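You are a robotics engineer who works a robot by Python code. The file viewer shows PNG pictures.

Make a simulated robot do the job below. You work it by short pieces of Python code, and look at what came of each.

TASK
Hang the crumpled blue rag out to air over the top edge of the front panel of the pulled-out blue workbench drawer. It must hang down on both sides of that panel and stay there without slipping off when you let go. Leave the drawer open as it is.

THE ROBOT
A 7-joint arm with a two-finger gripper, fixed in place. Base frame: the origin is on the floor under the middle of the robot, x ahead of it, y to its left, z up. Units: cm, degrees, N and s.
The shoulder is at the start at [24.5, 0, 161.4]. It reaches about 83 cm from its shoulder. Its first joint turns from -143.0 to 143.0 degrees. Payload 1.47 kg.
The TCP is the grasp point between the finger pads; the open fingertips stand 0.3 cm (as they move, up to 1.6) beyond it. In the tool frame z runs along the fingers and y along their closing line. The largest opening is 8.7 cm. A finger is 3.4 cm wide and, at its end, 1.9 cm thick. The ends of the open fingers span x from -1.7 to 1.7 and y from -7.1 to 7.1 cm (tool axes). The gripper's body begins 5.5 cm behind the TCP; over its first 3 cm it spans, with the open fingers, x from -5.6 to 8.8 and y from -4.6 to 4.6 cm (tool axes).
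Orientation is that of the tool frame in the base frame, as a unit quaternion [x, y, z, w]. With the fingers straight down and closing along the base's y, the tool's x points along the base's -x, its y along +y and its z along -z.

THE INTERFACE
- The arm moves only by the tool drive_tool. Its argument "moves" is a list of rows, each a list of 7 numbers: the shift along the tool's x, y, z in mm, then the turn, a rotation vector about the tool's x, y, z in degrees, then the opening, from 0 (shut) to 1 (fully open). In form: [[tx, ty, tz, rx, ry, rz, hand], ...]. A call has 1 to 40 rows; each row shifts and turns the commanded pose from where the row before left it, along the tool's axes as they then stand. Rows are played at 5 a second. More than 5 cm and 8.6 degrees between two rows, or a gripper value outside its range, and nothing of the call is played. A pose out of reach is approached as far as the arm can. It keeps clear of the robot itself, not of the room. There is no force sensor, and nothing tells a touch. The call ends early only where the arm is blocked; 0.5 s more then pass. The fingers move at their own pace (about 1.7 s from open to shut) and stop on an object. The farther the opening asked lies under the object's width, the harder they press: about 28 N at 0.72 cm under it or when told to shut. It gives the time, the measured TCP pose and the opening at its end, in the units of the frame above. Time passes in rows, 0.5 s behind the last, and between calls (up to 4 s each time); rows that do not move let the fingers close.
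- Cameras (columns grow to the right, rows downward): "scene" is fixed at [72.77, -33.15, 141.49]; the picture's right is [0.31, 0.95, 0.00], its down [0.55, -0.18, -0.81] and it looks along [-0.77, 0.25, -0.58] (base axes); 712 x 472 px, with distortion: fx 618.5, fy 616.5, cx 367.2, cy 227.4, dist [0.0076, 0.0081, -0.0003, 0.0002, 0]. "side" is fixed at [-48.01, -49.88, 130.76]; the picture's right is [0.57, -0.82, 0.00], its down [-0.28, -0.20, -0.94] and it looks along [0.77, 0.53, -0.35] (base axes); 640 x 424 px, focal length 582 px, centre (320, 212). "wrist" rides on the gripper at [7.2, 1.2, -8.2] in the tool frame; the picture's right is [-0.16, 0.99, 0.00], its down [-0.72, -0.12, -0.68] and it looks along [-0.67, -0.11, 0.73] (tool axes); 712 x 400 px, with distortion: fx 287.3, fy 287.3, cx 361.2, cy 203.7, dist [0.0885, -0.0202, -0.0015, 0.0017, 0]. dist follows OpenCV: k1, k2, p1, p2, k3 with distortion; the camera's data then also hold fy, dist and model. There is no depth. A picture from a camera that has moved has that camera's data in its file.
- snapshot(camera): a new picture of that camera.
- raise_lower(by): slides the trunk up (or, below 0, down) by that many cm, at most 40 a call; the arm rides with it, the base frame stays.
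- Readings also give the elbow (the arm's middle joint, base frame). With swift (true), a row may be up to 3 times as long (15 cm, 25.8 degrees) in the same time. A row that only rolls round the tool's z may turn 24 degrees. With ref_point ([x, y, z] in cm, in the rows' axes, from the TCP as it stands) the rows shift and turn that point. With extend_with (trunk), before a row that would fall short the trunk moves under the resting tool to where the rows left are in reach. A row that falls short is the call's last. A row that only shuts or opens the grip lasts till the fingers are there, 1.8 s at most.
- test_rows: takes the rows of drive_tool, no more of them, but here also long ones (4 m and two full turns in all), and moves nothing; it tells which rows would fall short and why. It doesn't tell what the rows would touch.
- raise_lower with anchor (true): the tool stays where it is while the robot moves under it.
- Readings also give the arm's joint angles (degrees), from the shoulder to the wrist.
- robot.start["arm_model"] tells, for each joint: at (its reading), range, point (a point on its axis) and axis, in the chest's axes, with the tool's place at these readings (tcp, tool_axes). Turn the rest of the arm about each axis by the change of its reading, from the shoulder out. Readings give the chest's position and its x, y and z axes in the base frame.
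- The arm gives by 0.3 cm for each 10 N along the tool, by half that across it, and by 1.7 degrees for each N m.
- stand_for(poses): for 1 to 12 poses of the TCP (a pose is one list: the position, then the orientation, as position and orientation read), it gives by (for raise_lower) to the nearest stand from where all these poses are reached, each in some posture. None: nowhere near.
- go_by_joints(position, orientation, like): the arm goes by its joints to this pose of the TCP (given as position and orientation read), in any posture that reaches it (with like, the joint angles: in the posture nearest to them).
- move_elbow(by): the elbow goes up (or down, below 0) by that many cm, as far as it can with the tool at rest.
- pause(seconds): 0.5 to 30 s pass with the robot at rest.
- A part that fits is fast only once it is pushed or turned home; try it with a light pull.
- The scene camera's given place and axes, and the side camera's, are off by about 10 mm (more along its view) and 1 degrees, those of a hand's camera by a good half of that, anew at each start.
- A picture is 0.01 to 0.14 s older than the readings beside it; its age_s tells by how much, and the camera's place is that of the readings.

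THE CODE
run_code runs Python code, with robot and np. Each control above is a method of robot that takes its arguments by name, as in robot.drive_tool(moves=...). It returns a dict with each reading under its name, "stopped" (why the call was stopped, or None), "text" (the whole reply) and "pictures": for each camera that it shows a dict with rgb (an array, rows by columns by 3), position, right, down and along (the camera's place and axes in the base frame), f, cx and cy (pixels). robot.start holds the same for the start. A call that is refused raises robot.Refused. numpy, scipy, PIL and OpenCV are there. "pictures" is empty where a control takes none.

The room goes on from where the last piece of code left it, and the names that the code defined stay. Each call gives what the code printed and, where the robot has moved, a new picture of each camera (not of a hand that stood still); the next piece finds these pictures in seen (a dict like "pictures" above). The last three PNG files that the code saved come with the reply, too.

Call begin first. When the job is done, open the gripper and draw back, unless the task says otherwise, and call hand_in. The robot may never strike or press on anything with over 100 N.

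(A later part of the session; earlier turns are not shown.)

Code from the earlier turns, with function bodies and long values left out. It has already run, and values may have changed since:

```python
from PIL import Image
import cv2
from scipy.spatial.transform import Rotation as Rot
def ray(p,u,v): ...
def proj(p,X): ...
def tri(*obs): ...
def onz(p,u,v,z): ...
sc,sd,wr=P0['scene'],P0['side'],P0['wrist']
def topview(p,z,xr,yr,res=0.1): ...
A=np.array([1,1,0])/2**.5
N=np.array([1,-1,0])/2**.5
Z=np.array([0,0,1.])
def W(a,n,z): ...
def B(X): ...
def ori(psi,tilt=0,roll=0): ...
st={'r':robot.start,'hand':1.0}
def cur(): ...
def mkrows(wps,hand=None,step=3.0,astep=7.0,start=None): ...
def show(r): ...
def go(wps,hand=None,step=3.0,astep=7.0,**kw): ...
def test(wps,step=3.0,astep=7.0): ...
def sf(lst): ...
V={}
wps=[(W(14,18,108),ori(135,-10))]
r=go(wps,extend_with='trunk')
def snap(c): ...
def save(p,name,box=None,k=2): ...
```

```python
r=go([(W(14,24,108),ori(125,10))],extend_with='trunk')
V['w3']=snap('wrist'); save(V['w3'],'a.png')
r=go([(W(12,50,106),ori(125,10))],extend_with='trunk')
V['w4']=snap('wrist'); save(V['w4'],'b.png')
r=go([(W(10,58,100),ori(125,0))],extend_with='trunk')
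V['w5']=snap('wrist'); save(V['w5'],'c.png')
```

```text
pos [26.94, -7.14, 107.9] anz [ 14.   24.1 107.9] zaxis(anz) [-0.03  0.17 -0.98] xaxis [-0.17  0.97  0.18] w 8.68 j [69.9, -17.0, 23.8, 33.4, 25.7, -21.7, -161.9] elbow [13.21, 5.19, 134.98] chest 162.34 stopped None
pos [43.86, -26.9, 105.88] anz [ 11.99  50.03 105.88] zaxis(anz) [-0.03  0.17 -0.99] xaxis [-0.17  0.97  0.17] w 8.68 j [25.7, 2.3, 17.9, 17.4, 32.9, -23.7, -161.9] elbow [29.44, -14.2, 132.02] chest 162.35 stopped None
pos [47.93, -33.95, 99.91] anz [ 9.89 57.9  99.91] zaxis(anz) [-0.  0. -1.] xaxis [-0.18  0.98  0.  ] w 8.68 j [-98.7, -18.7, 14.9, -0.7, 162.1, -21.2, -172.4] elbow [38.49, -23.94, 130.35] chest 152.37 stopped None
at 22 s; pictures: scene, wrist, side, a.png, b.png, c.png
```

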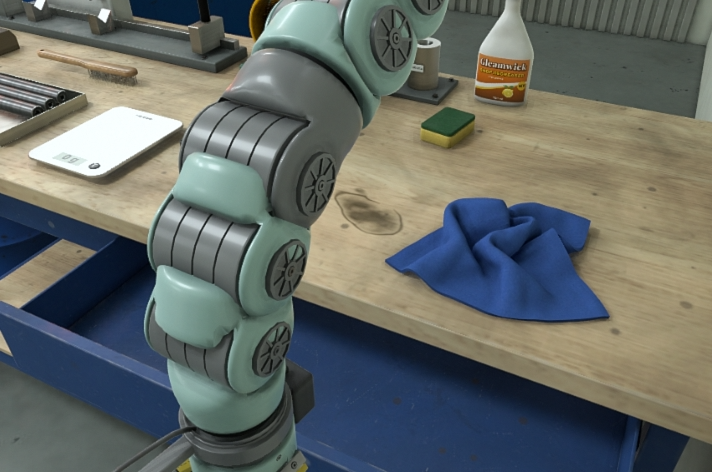

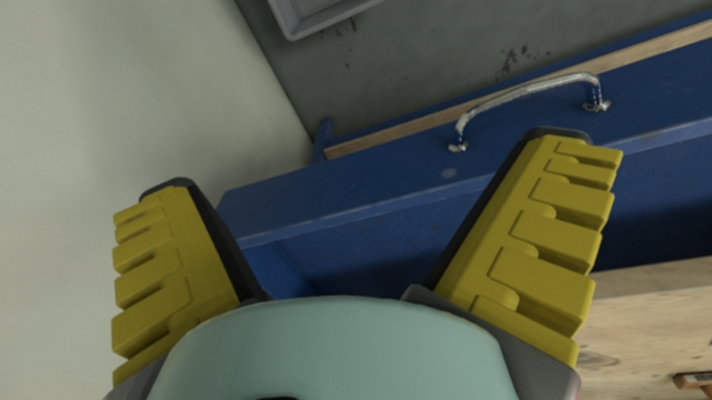

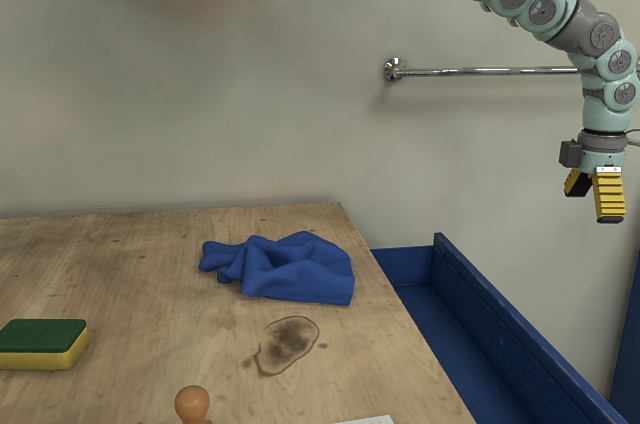

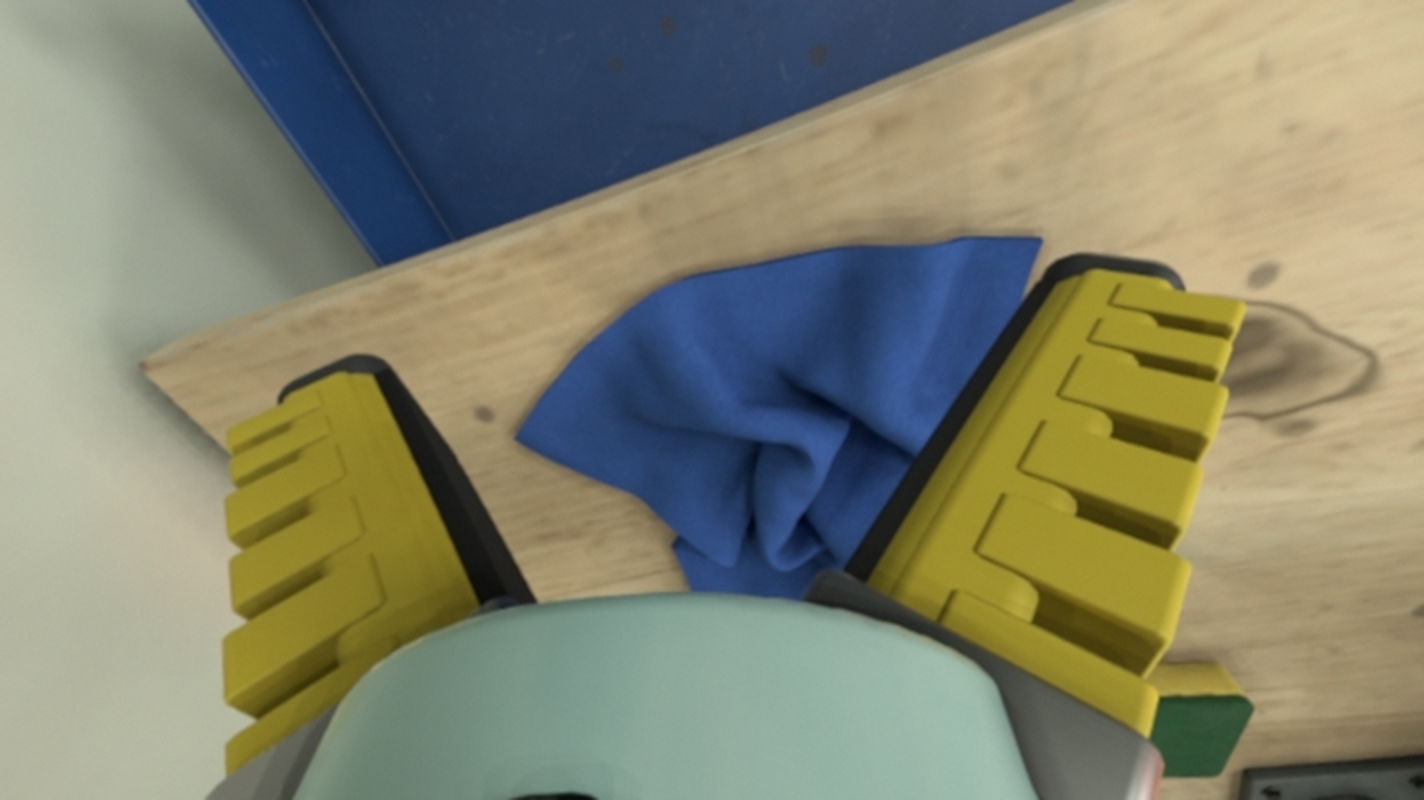

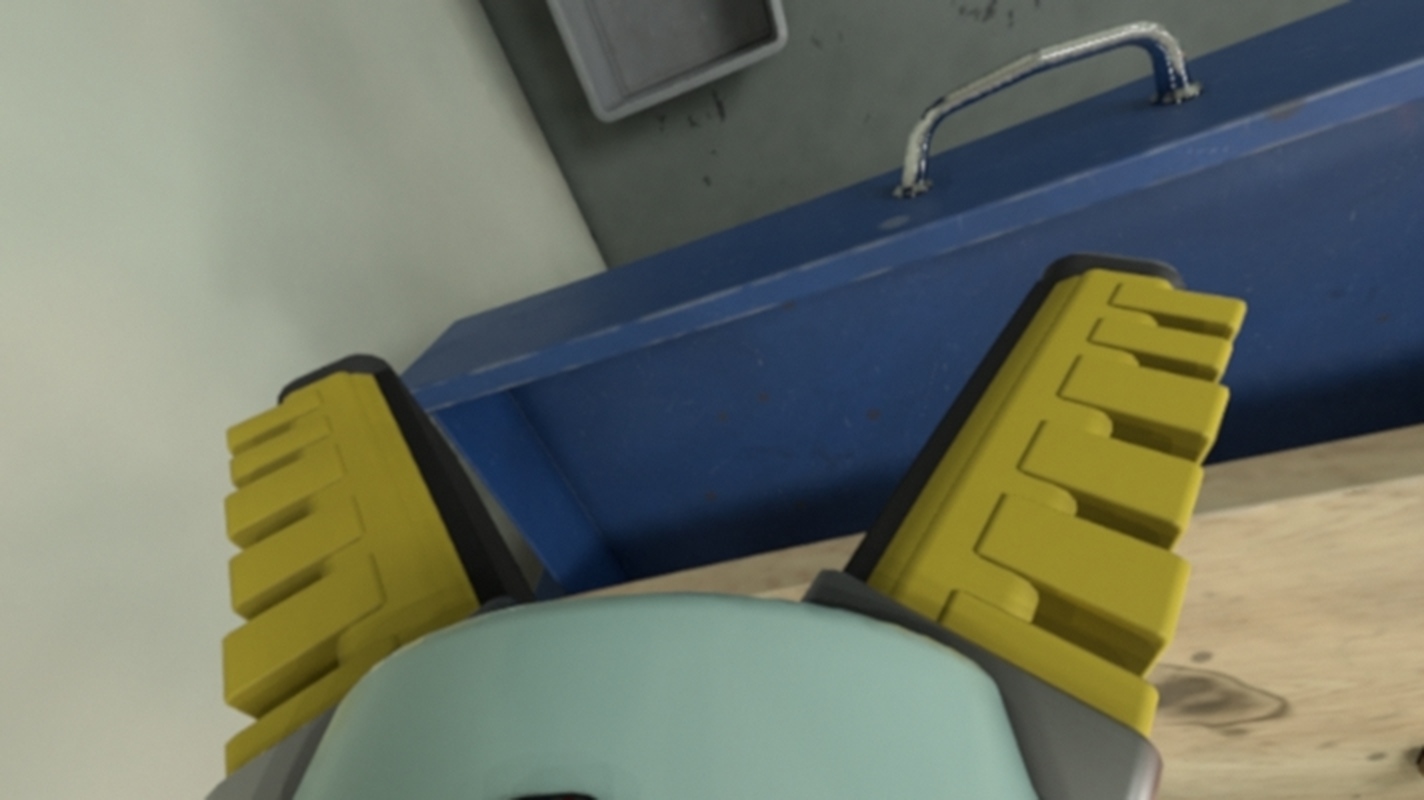

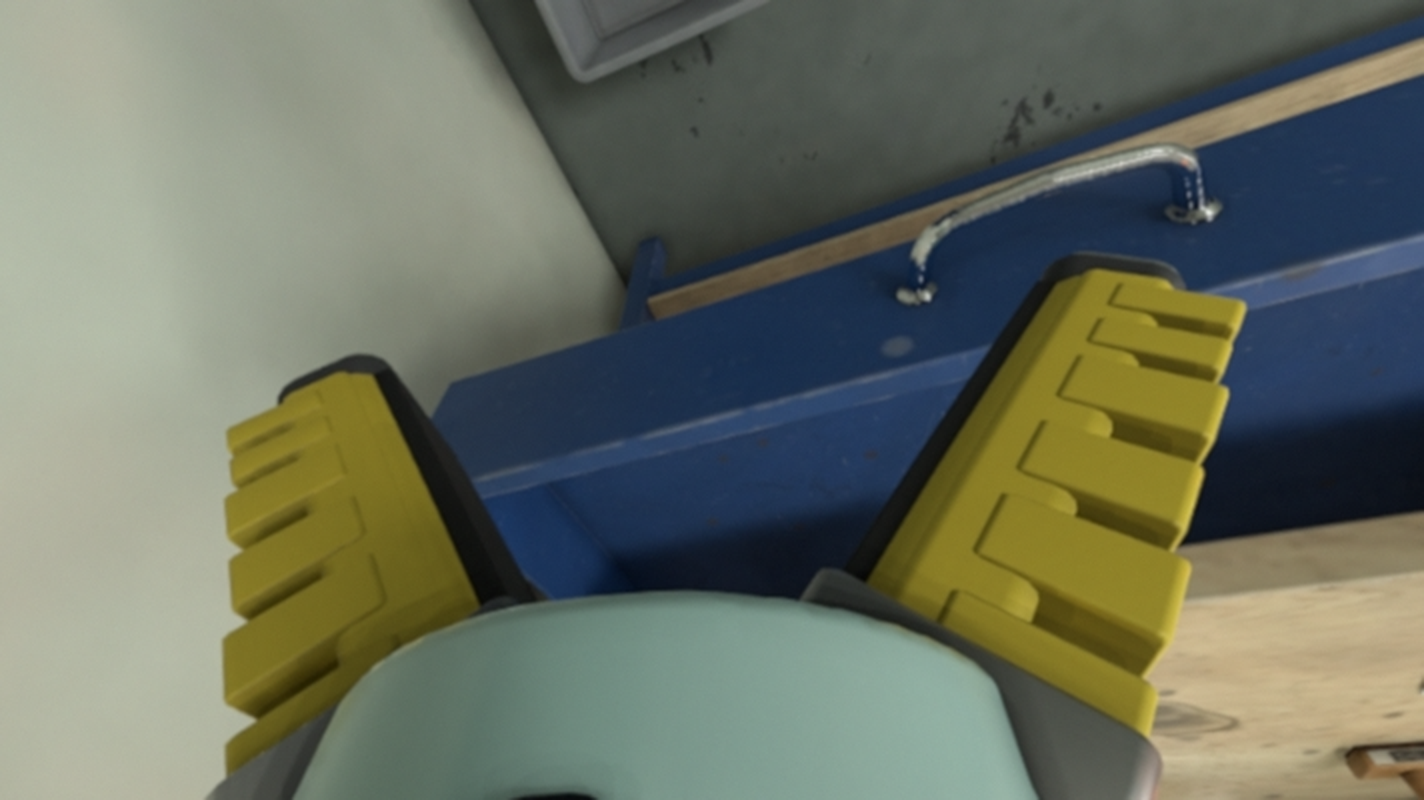

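```python
from scipy.optimize import least_squares
V['w0']=wr; V['sc']=sc; V['sd']=sd
h=lambda U,Vv:((U-0.5)/2,(Vv-0.5)/2)
obs={
'K1':{'w2':h(300,123),'w3':h(484,414),'sc':h(1230,663)},
'K2':{'w2':h(1263,64),'w3':h(1264,273),'w4':h(1201,656),'sd':h(646,691)},
'K3':{'w2':h(299,300),'sc':h(1372,610)},
'C1':{'w2':h(352,165),'w3':h(515,438),'sc':h(1218,634)},
'C2':{'w3':h(1042,238),'sc':h(771,521),'sd':h(698,611)},
'BC':{'w3':h(140,364),'w1':(91,240),'sd':h(680,404)},
'S1':{'w3':h(616,64),'w4':h(722,416),'w5':h(725,457),'w1':(333,124),'w0':h(921,39),'sc':h(947,916)},
'S2':{'w3':h(667,24),'w4':h(764,397),'w5':h(764,443),'w1':(359,115),'w0':h(867,7),'sc':h(885,902)},
'S3':{'w3':h(818,54),'w4':h(873,414),'w5':h(872,455),'w1':(419,135),'sc':h(794,802)},
'S4':{'w1':(381,46),'w0':h(736,79)},
'H1':{'w4':h(911,189),'w5':h(916,295),'sc':h(577,942)},
'H2':{'w4':h(1176,95),'w5':h(1193,212),'sc':h(395,860)},
'PS':{'w4':h(894,222),'w5':h(897,346),'sc':h(607,921)},
'PR':{'w4':h(1284,108),'w5':h(1300,272),'sc':h(375,790)},
'PO':{'w1':(84,21),'sd':h(882,465)},
'PI':{'w1':(96,43),'sd':h(868,466)},
'PB':{'w4':h(456,321),'w5':h(451,383)},
'ST':{'sc':(297.5,124),'sd':(192,402)},
'SP':{'sc':(474.5,116),'sd':(19,319)},
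}
def corr(p,x):
    M=np.stack([p['right'],p['down'],p['along']],1)
    q=dict(p); q['position']=p['position']+M@x[:3]
    M2=M@Rot.from_rotvec(np.radians(x[3:])).as_matrix()
    q['right'],q['down'],q['along']=M2.T
    return q
names=list(obs)
X0=np.array([tri(*[(V[c],*uv) for c,uv in obs[n].items()])[0] for n in names])
def unpack(x):
    cal={'w':x[:6],'sc':x[6:12],'sd':x[12:18]}
    return cal,x[18:].reshape(-1,3)
def res(x):
    cal,X=unpack(x); out=[]
    C={c:corr(V[c],cal['w' if c[0]=='w' else c]) for c in ['w0','w1','w2','w3','w4','w5','sc','sd']}
    for i,n in enumerate(names):
        for c,uv in obs[n].items(): out+=list((proj(C[c],X[i])[0]-uv)/1.0)
    out+=list(x[:6]/np.array([.4,.4,.4,.4,.4,.4]))+list(x[6:18]/np.array([.7,.7,1.2,.7,.7,.7]*2))
    return np.array(out)
sol=least_squares(res,np.r_[np.zeros(18),X0.ravel()],loss='soft_l1')
cal,X=unpack(sol.x); print({k:v.round(2) for k,v in cal.items()}); print(np.abs(sol.fun).max(),sol.fun.std())
for n,x,x0 in zip(names,X,X0): print(n,B(x),B(x0))
```

```text
{'w': array([ 0.26,  0.3 , -0.32, -0.16, -0.39,  0.31]), 'sc': array([-0.12, -0.18, -2.34,  0.05,  0.17,  0.08]), 'sd': array([ 0.01, -0.26,  0.21,  0.24, -0.92, -0.03])}
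1.953035645739467 0.4631286231584515
K1 [31.46 16.49 90.48] [30.6  17.06 91.11]
K2 [-7.31 11.83 90.53] [-7.4  12.37 90.07]
K3 [38.56  7.85 90.53] [37.34  8.66 91.08]
C1 [30.41 14.68 90.83] [29.58 15.34 91.45]
C2 [ 1.63 16.97 90.82] [ 1.48 17.61 90.57]
BC [47.26 24.83 90.1 ] [45.25 25.68 90.66]
S1 [19.97 29.64 75.07] [19.74 29.73 74.95]
S2 [16.13 30.39 75.13] [15.93 30.5  75.02]
S3 [ 7.96 26.01 75.26] [ 7.86 26.33 75.22]
S4 [12.02 37.8  74.81] [12.06 37.95 73.23]
H1 [ 3.26 44.86 81.43] [ 3.33 45.04 81.7 ]
H2 [-9.57 44.6  80.86] [-9.36 44.76 80.9 ]
PS [ 4.99 44.4  84.36] [ 5.   44.46 84.34]
PR [-10.33  44.34  86.64] [-10.28  44.29  86.26]
PO [37.29 44.27 85.63] [36.36 45.01 85.57]
PI [37.38 42.67 85.65] [36.32 43.45 85.66]
PB [36.86 44.42 74.65] [36.64 44.49 74.38]
ST [-24.08  -3.    96.89] [-23.91  -2.42  96.24]
SP [ -0.24 -25.22  93.94] [ -0.54 -24.05  93.54]
at 22 s; pictures: none, as the robot has not moved
```

```python
def C(p,kind): return corr(p,cal[kind])
def topB(p,z,ar,nr,res=0.05,grid=5):
    As=np.arange(ar[0],ar[1],res);Ns=np.arange(nr[0],nr[1],res)
    AA,NN=np.meshgrid(As,Ns)
    Pts=AA.reshape(-1,1)*A+NN.reshape(-1,1)*N+z*Z
    uv=proj(p,Pts).astype(np.float32).reshape(AA.shape+(2,))
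    im=cv2.remap(p['rgb'],uv[...,0],uv[...,1],cv2.INTER_CUBIC)
    for x in range(int(np.ceil(ar[0]/grid))*grid,int(ar[1]),grid):
        u=int((x-ar[0])/res);cv2.line(im,(u,0),(u,im.shape[0]),(200,200,200),1);cv2.putText(im,str(x),(u+2,12),0,0.45,(255,255,0),1)
    for y in range(int(np.ceil(nr[0]/grid))*grid,int(nr[1]),grid):
        v=int((y-nr[0])/res);cv2.line(im,(0,v),(im.shape[1],v),(200,200,200),1);cv2.putText(im,str(y),(2,v-2),0,0.45,(255,255,0),1)
    return im
Image.fromarray(topB(C(V['w3'],'w'),90.8,(-5,40),(-10,30))).save('a.png')
r=robot.raise_lower(by=12); st['r']=r; show(r)
r=robot.go_by_joints(position=[float(x) for x in W(15,36,110)],orientation=[float(x) for x in ori(45).as_quat()],like=[50,-5,22,27,42,-29,-80]); st['r']=r; show(r)
```

```text
pos [47.85, -33.94, 111.99] anz [  9.84  57.83 111.99] zaxis(anz) [ 0.  0. -1.] xaxis [-0.17  0.99  0.  ] w 8.68 j [-98.4, -18.9, 15.0, -0.4, 162.0, -21.0, -172.4] elbow [38.7, -24.1, 142.39] chest 164.3 stopped None
pos [36.17, -14.84, 109.98] anz [ 15.08  36.07 109.98] zaxis(anz) [ 0.  0. -1.] xaxis [-1.  0.  0.] w 8.68 j [39.4, -6.3, 18.4, 29.0, 34.5, -30.8, -69.2] elbow [21.3, -8.34, 134.07] chest 164.35 stopped None
at 29 s; pictures: scene, wrist, side, a.png
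```

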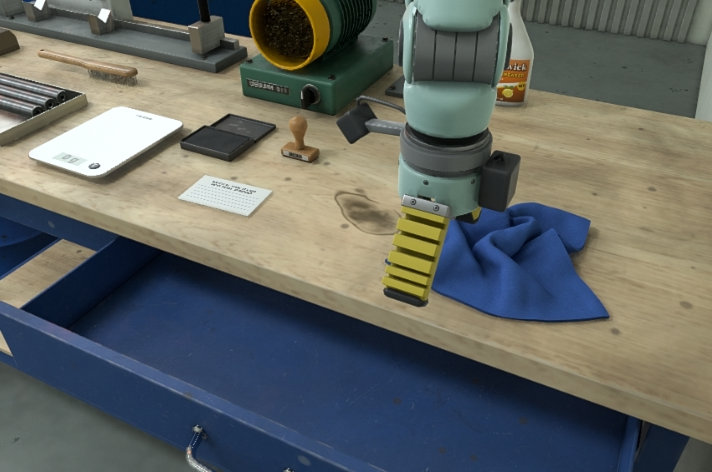

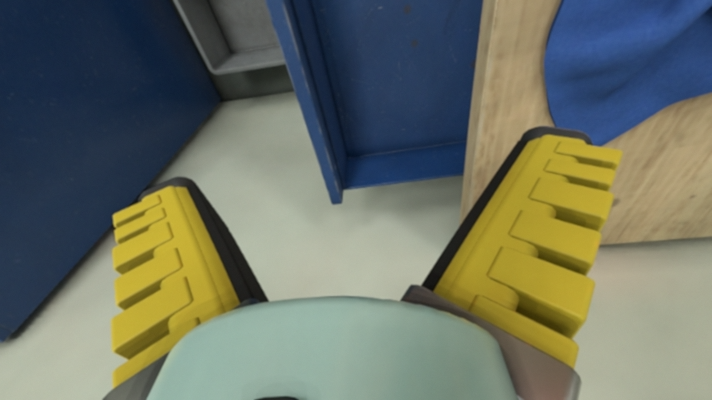

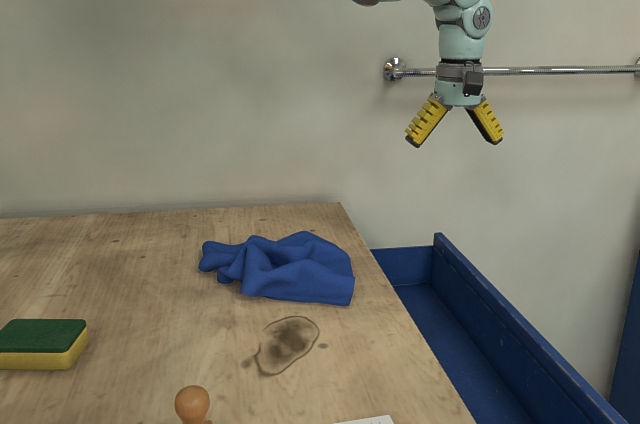

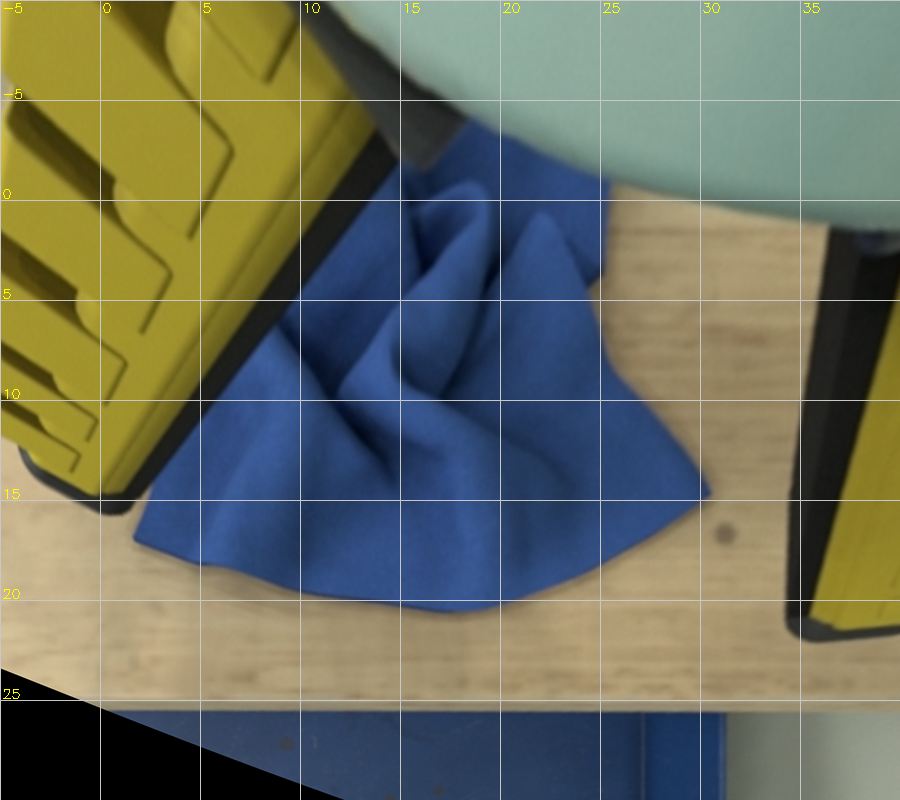

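```python
w=C(seen['wrist'],'w'); print('cabinet floor',B(onz(w,220,100,0)),B(onz(w,160,185,30)))
r=robot.raise_lower(by=-6); st['r']=r
r=go([(W(16.3,18.5,99),ori(45))],extend_with='trunk')
def grip(hh,n=2):
    st['hand']=hh
    r=robot.drive_tool(moves=[[0,0,0,0,0,0,hh]]*n); st['r']=r; show(r); return r
ims=[]
for hh in (0,0.5):
    grip(hh,4)
    s1=C(snap('side'),'sd'); w1=C(snap('wrist'),'w'); V[f'g{hh}']=(s1,w1)
    p,R=cur()
    uv=proj(s1,p)[0]; box=(int(uv[0])-60,int(uv[1])-60,int(uv[0])+60,int(uv[1])+60)
    im=np.array(Image.fromarray(s1['rgb']).crop(box).resize((720,720),Image.LANCZOS))
    for d in (0,1,2):
        q=(proj(s1,p-d*Z)[0]-box[:2]+0.5)*6; cv2.circle(im,tuple(int(x) for x in q),3,(255,0,0),-1)
    ims.append(im)
    save(w1,f'w{hh}.png')
Image.fromarray(np.hstack(ims)).save('a.png')
```

```text
cabinet floor [ 49.65 101.47   0.  ] [ 67.17 123.96  30.  ]
pos [24.68, -1.65, 98.97] anz [16.28 18.62 98.97] zaxis(anz) [-0.  0. -1.] xaxis [-1.  0.  0.] w 8.68 j [56.9, -16.7, 2.8, 29.7, 3.8, -22.8, -99.2] elbow [16.58, 9.94, 128.28] chest 158.44 stopped None
pos [24.67, -1.66, 98.98] anz [16.27 18.62 98.98] zaxis(anz) [ 0.    0.01 -1.  ] xaxis [-1.  0. -0.] w 0.0 j [56.9, -16.7, 2.8, 29.7, 3.9, -22.8, -99.1] elbow [16.58, 9.94, 128.28] chest 158.44 stopped None
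pos [24.67, -1.67, 98.99] anz [16.26 18.63 98.99] zaxis(anz) [ 0.    0.01 -1.  ] xaxis [-1.  0. -0.] w 4.5 j [56.9, -16.7, 2.8, 29.7, 3.9, -22.8, -99.1] elbow [16.58, 9.94, 128.28] chest 158.44 stopped None
at 37 s; pictures: scene, wrist, side, w0.png, w0.5.png, a.png
```

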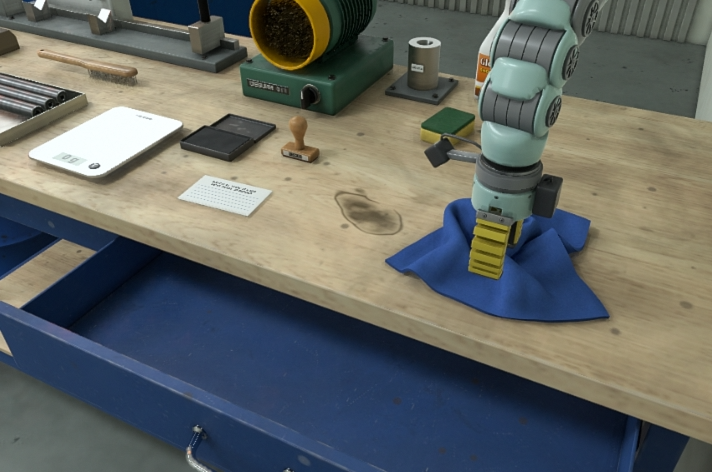

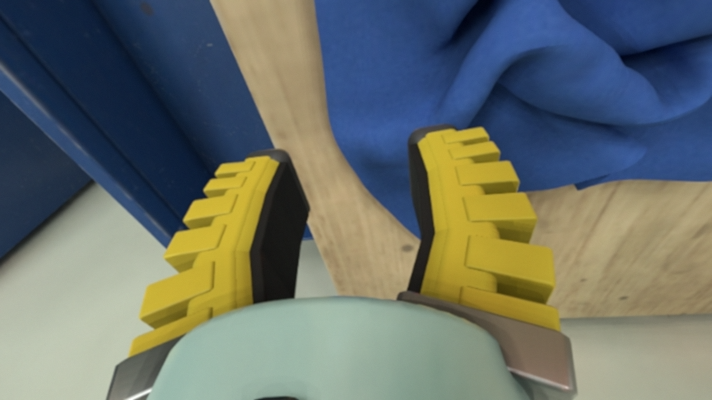

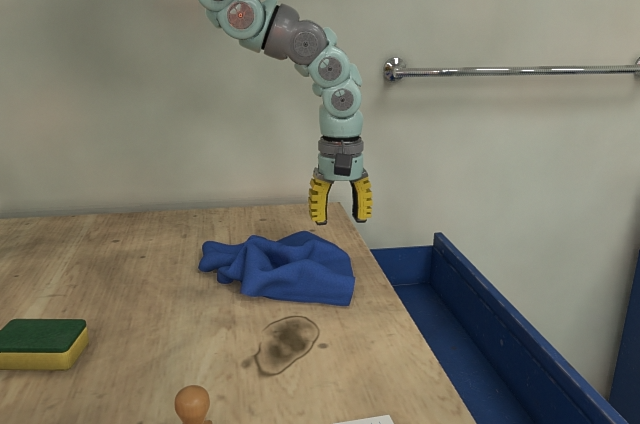

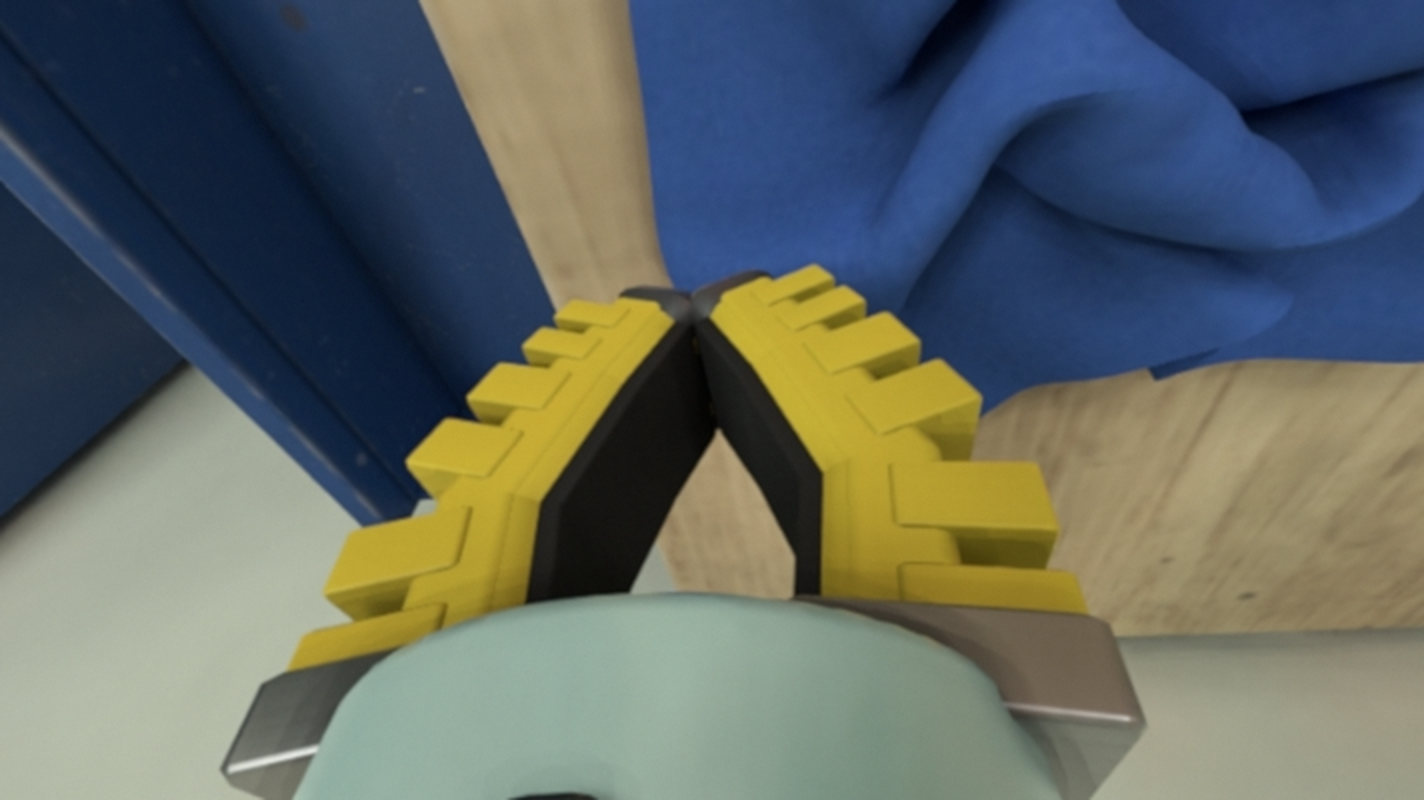

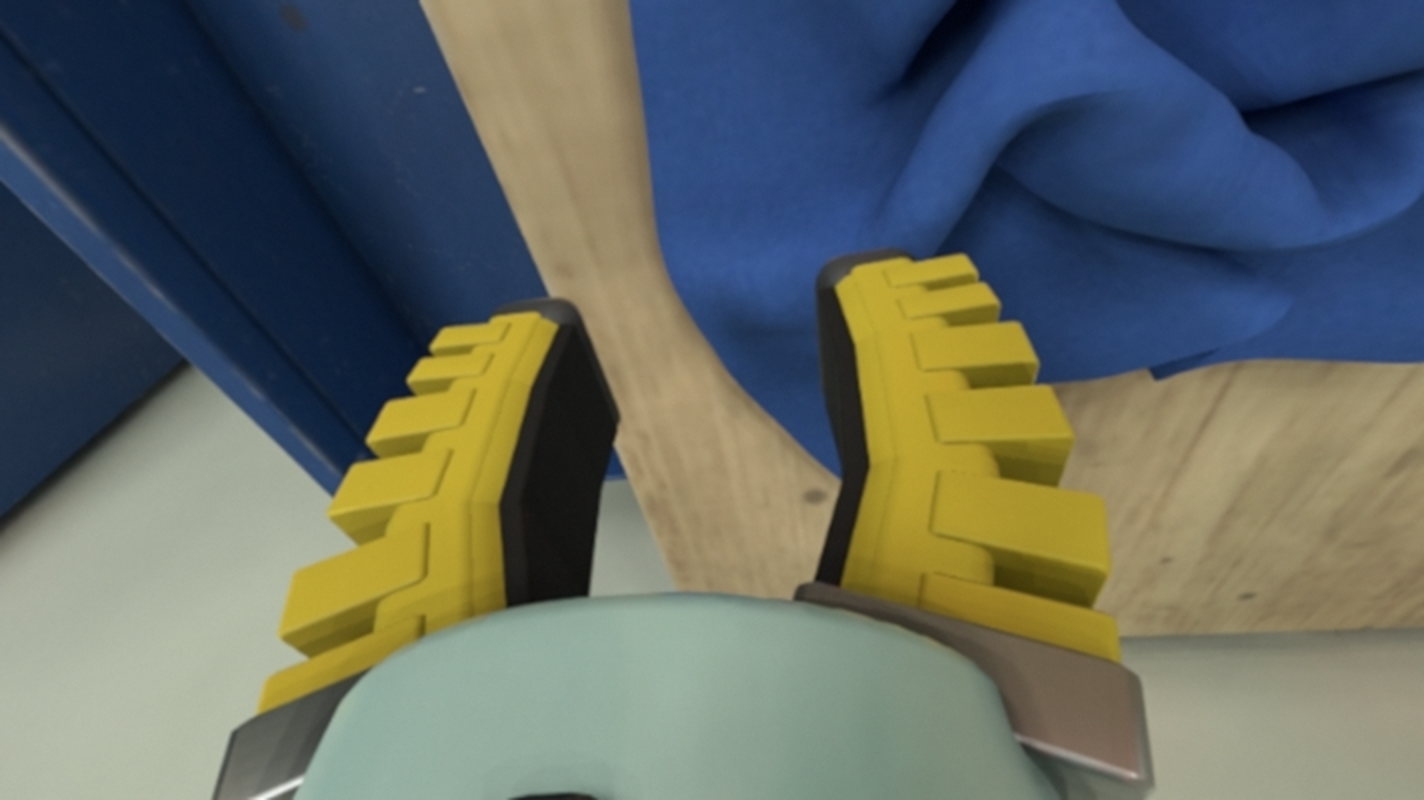

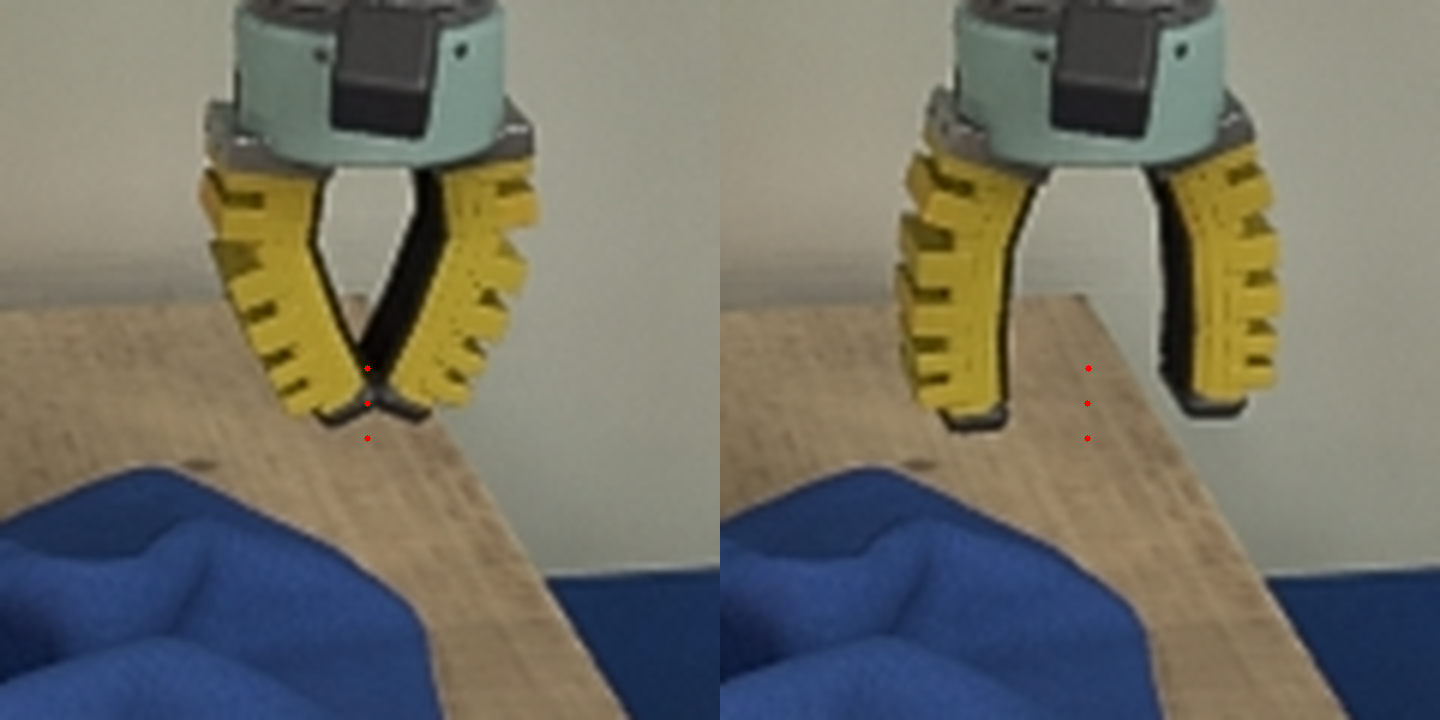

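```python
r=go([(W(16.2,17.3,96),ori(45)),(W(16.2,17.3,93.4),ori(45))],step=1.0)
def zoom(p,X,name,half=70,k=6):
    uv=proj(p,X)[0]; box=(int(uv[0])-half,int(uv[1])-half,int(uv[0])+half,int(uv[1])+half)
    im=Image.fromarray(p['rgb']).crop(box).resize((2*half*k,2*half*k),Image.LANCZOS)
    if name: im.save(name)
    return np.array(im)
def look(X=None,half=70,k=5,name='a.png'):
    if X is None: X=cur()[0]
    s1=C(snap('side'),'sd'); s2=C(snap('scene'),'sc')
    Image.fromarray(np.hstack([zoom(s1,X,None,half,k),zoom(s2,X,None,half,k)])).save(name)
    return s1,s2
_=look()
```

```text
pos [23.8, -0.61, 93.34] anz [16.4  17.26 93.34] zaxis(anz) [ 0.   -0.01 -1.  ] xaxis [-1.   -0.01 -0.  ] w 4.5 j [56.6, -13.8, 1.7, 23.4, 3.2, -17.4, -101.1] elbow [17.32, 9.09, 125.84] chest 158.39 stopped None
at 39 s; pictures: scene, wrist, side, a.png
```

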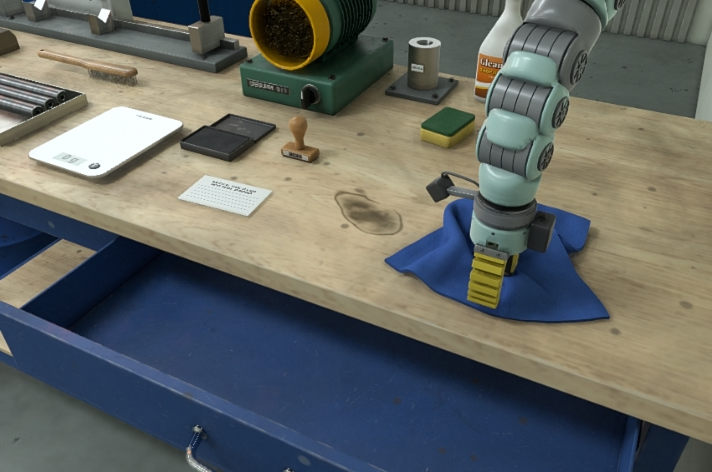

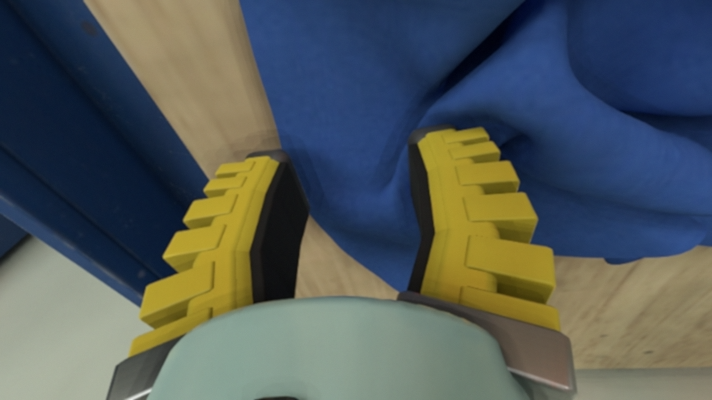

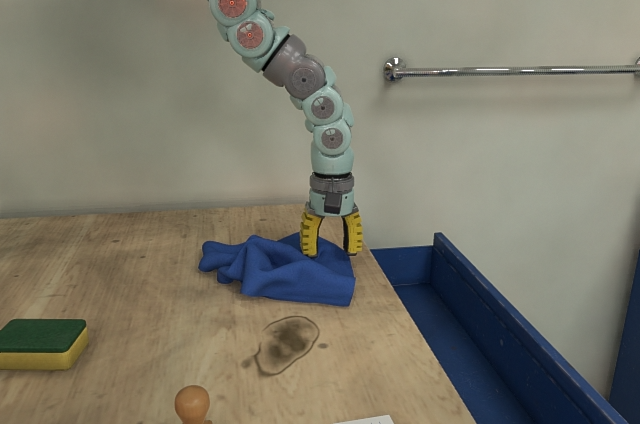

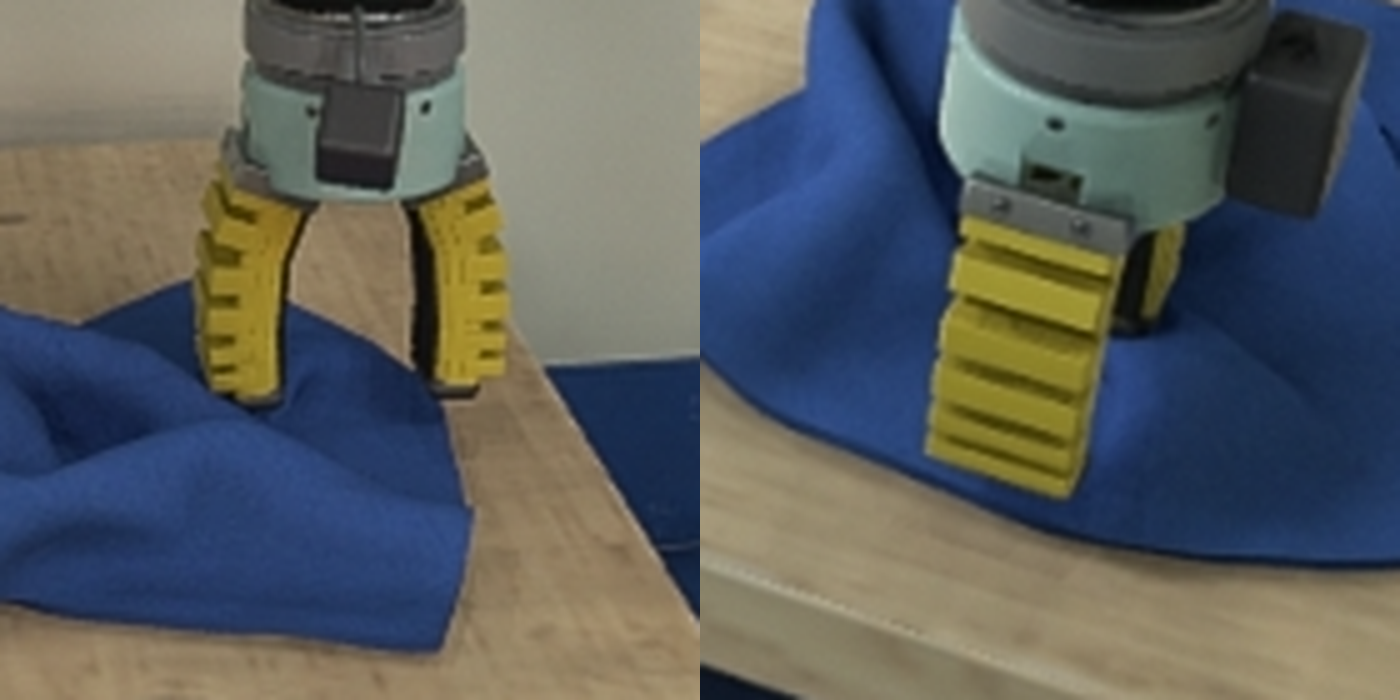

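```python
def rel(d,hand=None,k=1):
    p,R=cur(); hh=st['hand'] if hand is None else hand; st['hand']=hh
    t=R.inv().apply(W(*d))*10/k
    r=robot.drive_tool(moves=[[*map(float,t),0,0,0,hh]]*k); st['r']=r; show(r); return r
rel((0,-0.2,-0.6))
for i in range(3): rel((0,0,-0.25))
_=look(half=45,k=8)
save(snap('wrist'),'b.png',box=(200,60,520,300),k=4)
```

```text
pos [23.59, -0.51, 92.84] anz [16.32 17.04 92.84] zaxis(anz) [ 0.   -0.01 -1.  ] xaxis [-1.   -0.01 -0.  ] w 4.5 j [56.4, -13.5, 1.7, 22.8, 3.4, -16.9, -101.0] elbow [17.48, 9.02, 125.39] chest 158.39 stopped None
pos [23.59, -0.41, 92.71] anz [16.39 16.97 92.71] zaxis(anz) [ 0.   -0.01 -1.  ] xaxis [-1.   -0.01 -0.  ] w 4.5 j [56.3, -13.4, 1.8, 22.5, 3.6, -16.7, -101.0] elbow [17.52, 8.61, 125.03] chest 158.39 stopped None
pos [23.47, -0.5, 92.34] anz [16.24 16.95 92.34] zaxis(anz) [ 0.   -0.01 -1.  ] xaxis [-1. -0. -0.] w 4.5 j [56.2, -13.2, 1.7, 22.2, 3.5, -16.4, -101.0] elbow [17.53, 8.21, 125.29] chest 158.39 stopped None
pos [23.54, -0.4, 92.2] anz [16.36 16.93 92.2 ] zaxis(anz) [ 0.   -0.01 -1.  ] xaxis [-1. -0. -0.] w 4.5 j [56.1, -13.1, 1.7, 21.9, 3.4, -16.3, -101.0] elbow [17.68, 8.56, 125.19] chest 158.4 stopped None
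at 41 s; pictures: scene, wrist, side, a.png, b.png
```

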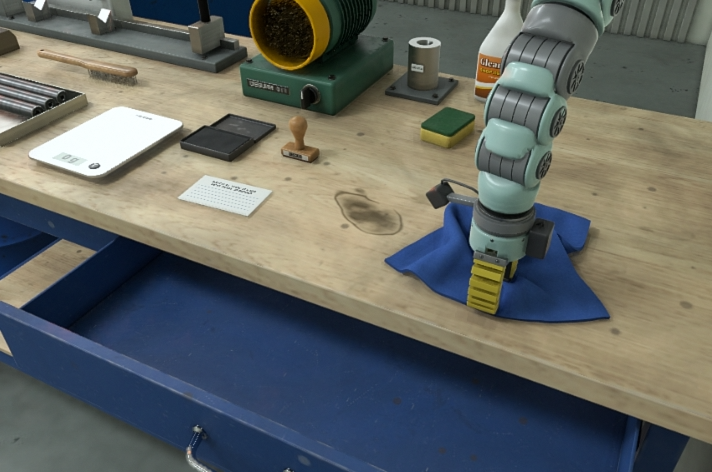

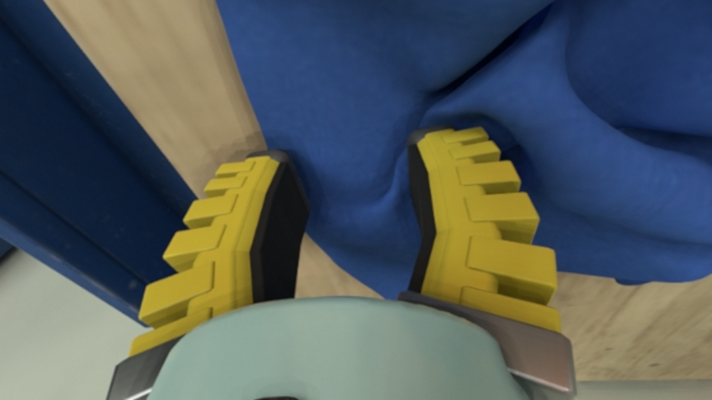

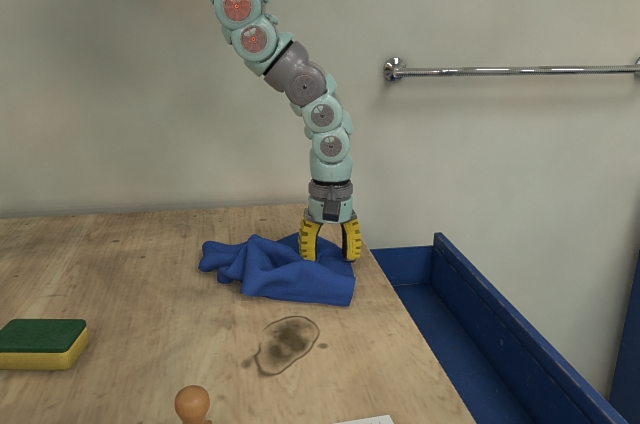

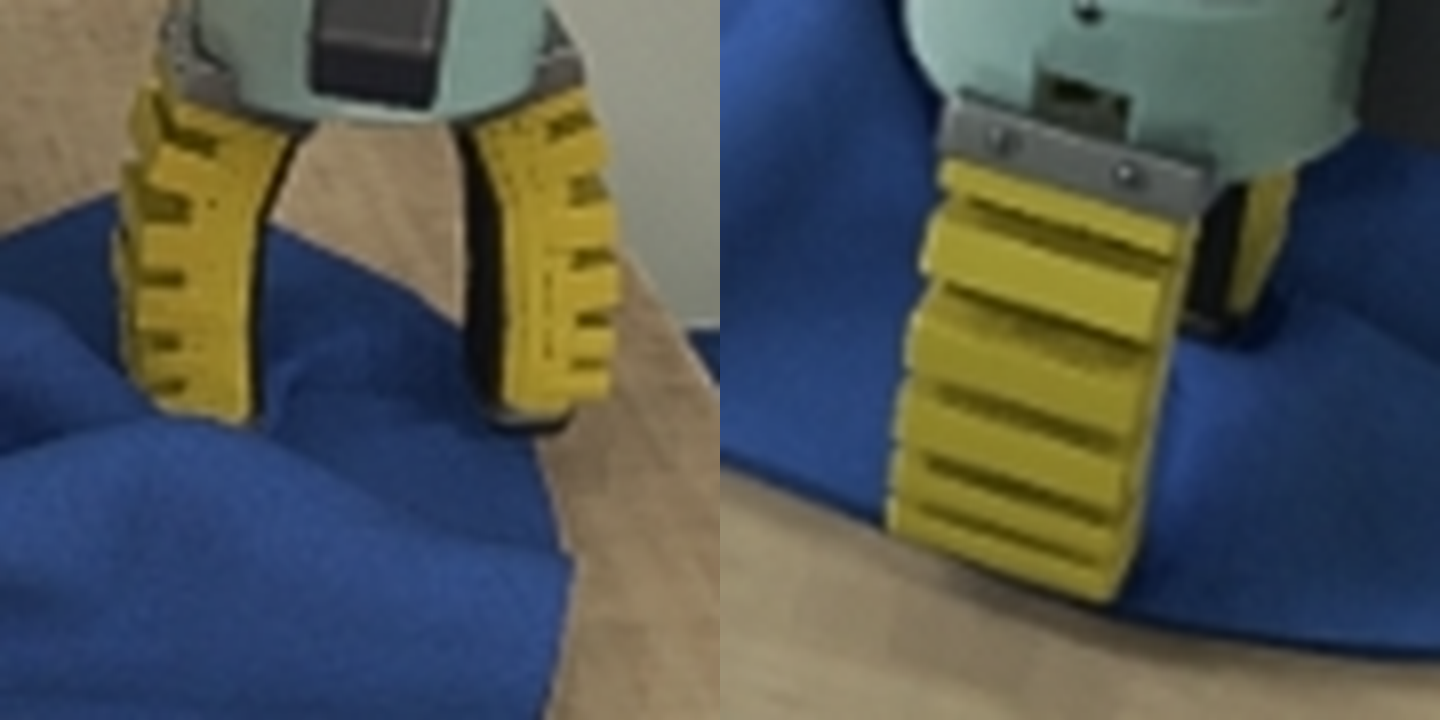

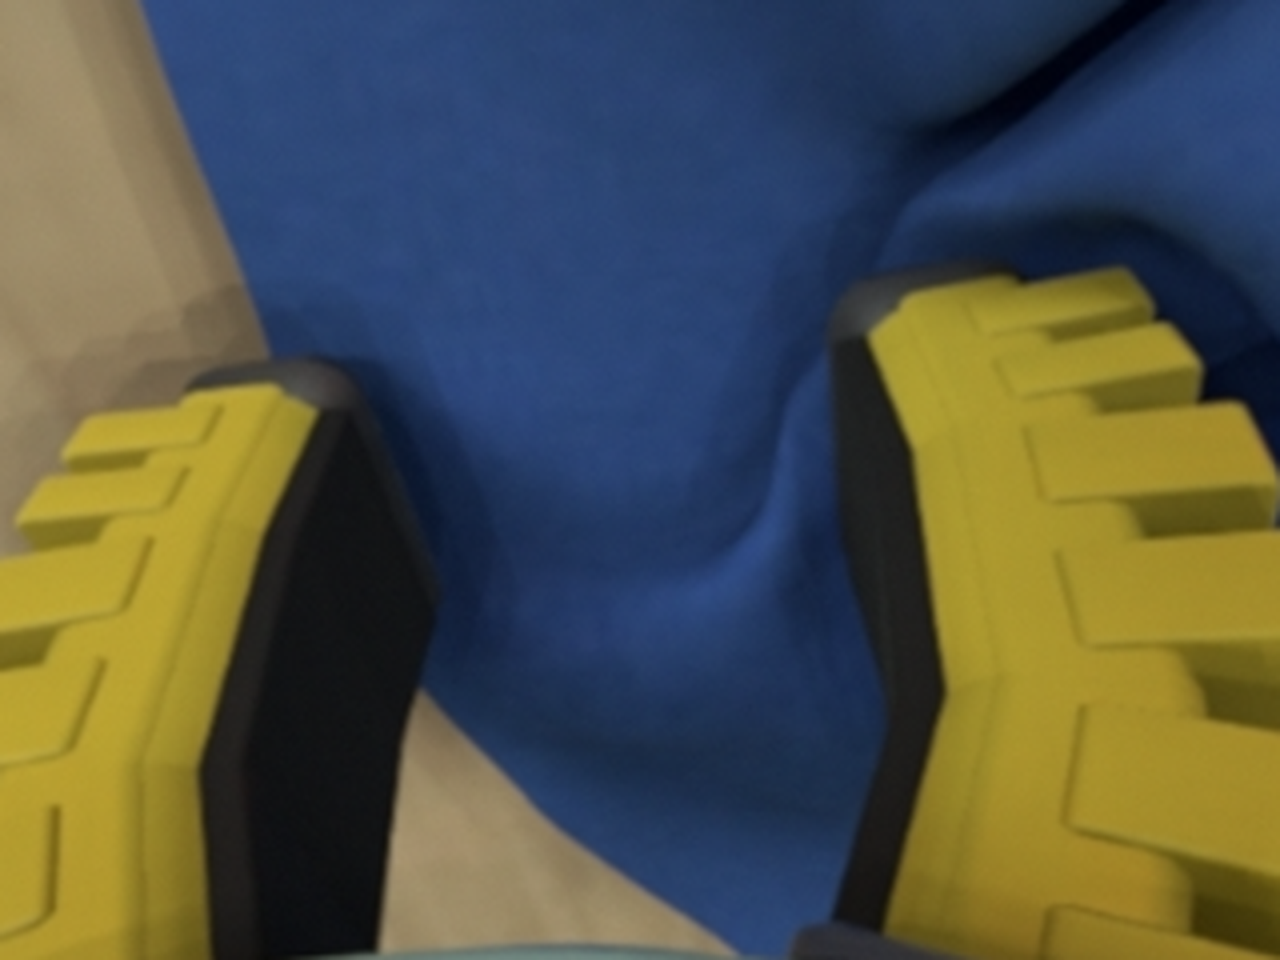

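```python
rel((0,-0.7,0))
for i in range(3): rel((0,0,-0.22))
_=look(half=45,k=8)
save(snap('wrist'),'b.png',box=(200,60,520,300),k=4)
```

```text
pos [23.18, -0.02, 92.31] anz [16.38 16.4  92.31] zaxis(anz) [-0. -0. -1.] xaxis [-1. -0.  0.] w 4.5 j [56.0, -13.4, 1.9, 21.9, 4.0, -16.0, -100.9] elbow [17.26, 8.82, 125.27] chest 158.39 stopped None
pos [23.03, 0.09, 92.14] anz [16.35 16.22 92.14] zaxis(anz) [ 0.   -0.01 -1.  ] xaxis [-1.   -0.01 -0.  ] w 4.55 j [55.9, -13.3, 1.9, 21.8, 3.9, -15.9, -100.8] elbow [17.26, 8.82, 125.27] chest 158.4 stopped None
pos [23.06, 0.01, 92.13] anz [16.31 16.3  92.13] zaxis(anz) [ 0.   -0.01 -1.  ] xaxis [-1.   -0.01 -0.  ] w 4.5 j [55.9, -13.2, 1.9, 21.6, 3.7, -15.9, -100.7] elbow [17.25, 8.5, 125.22] chest 158.41 stopped None
pos [23.13, -0.21, 91.94] anz [16.21 16.5  91.94] zaxis(anz) [-0.   -0.02 -1.  ] xaxis [-1.   -0.01  0.  ] w 4.59 j [55.9, -13.1, 1.8, 21.6, 3.4, -16.0, -100.6] elbow [17.26, 8.55, 125.1] chest 158.41 stopped None
at 43 s; pictures: scene, wrist, side, a.png, b.png
```

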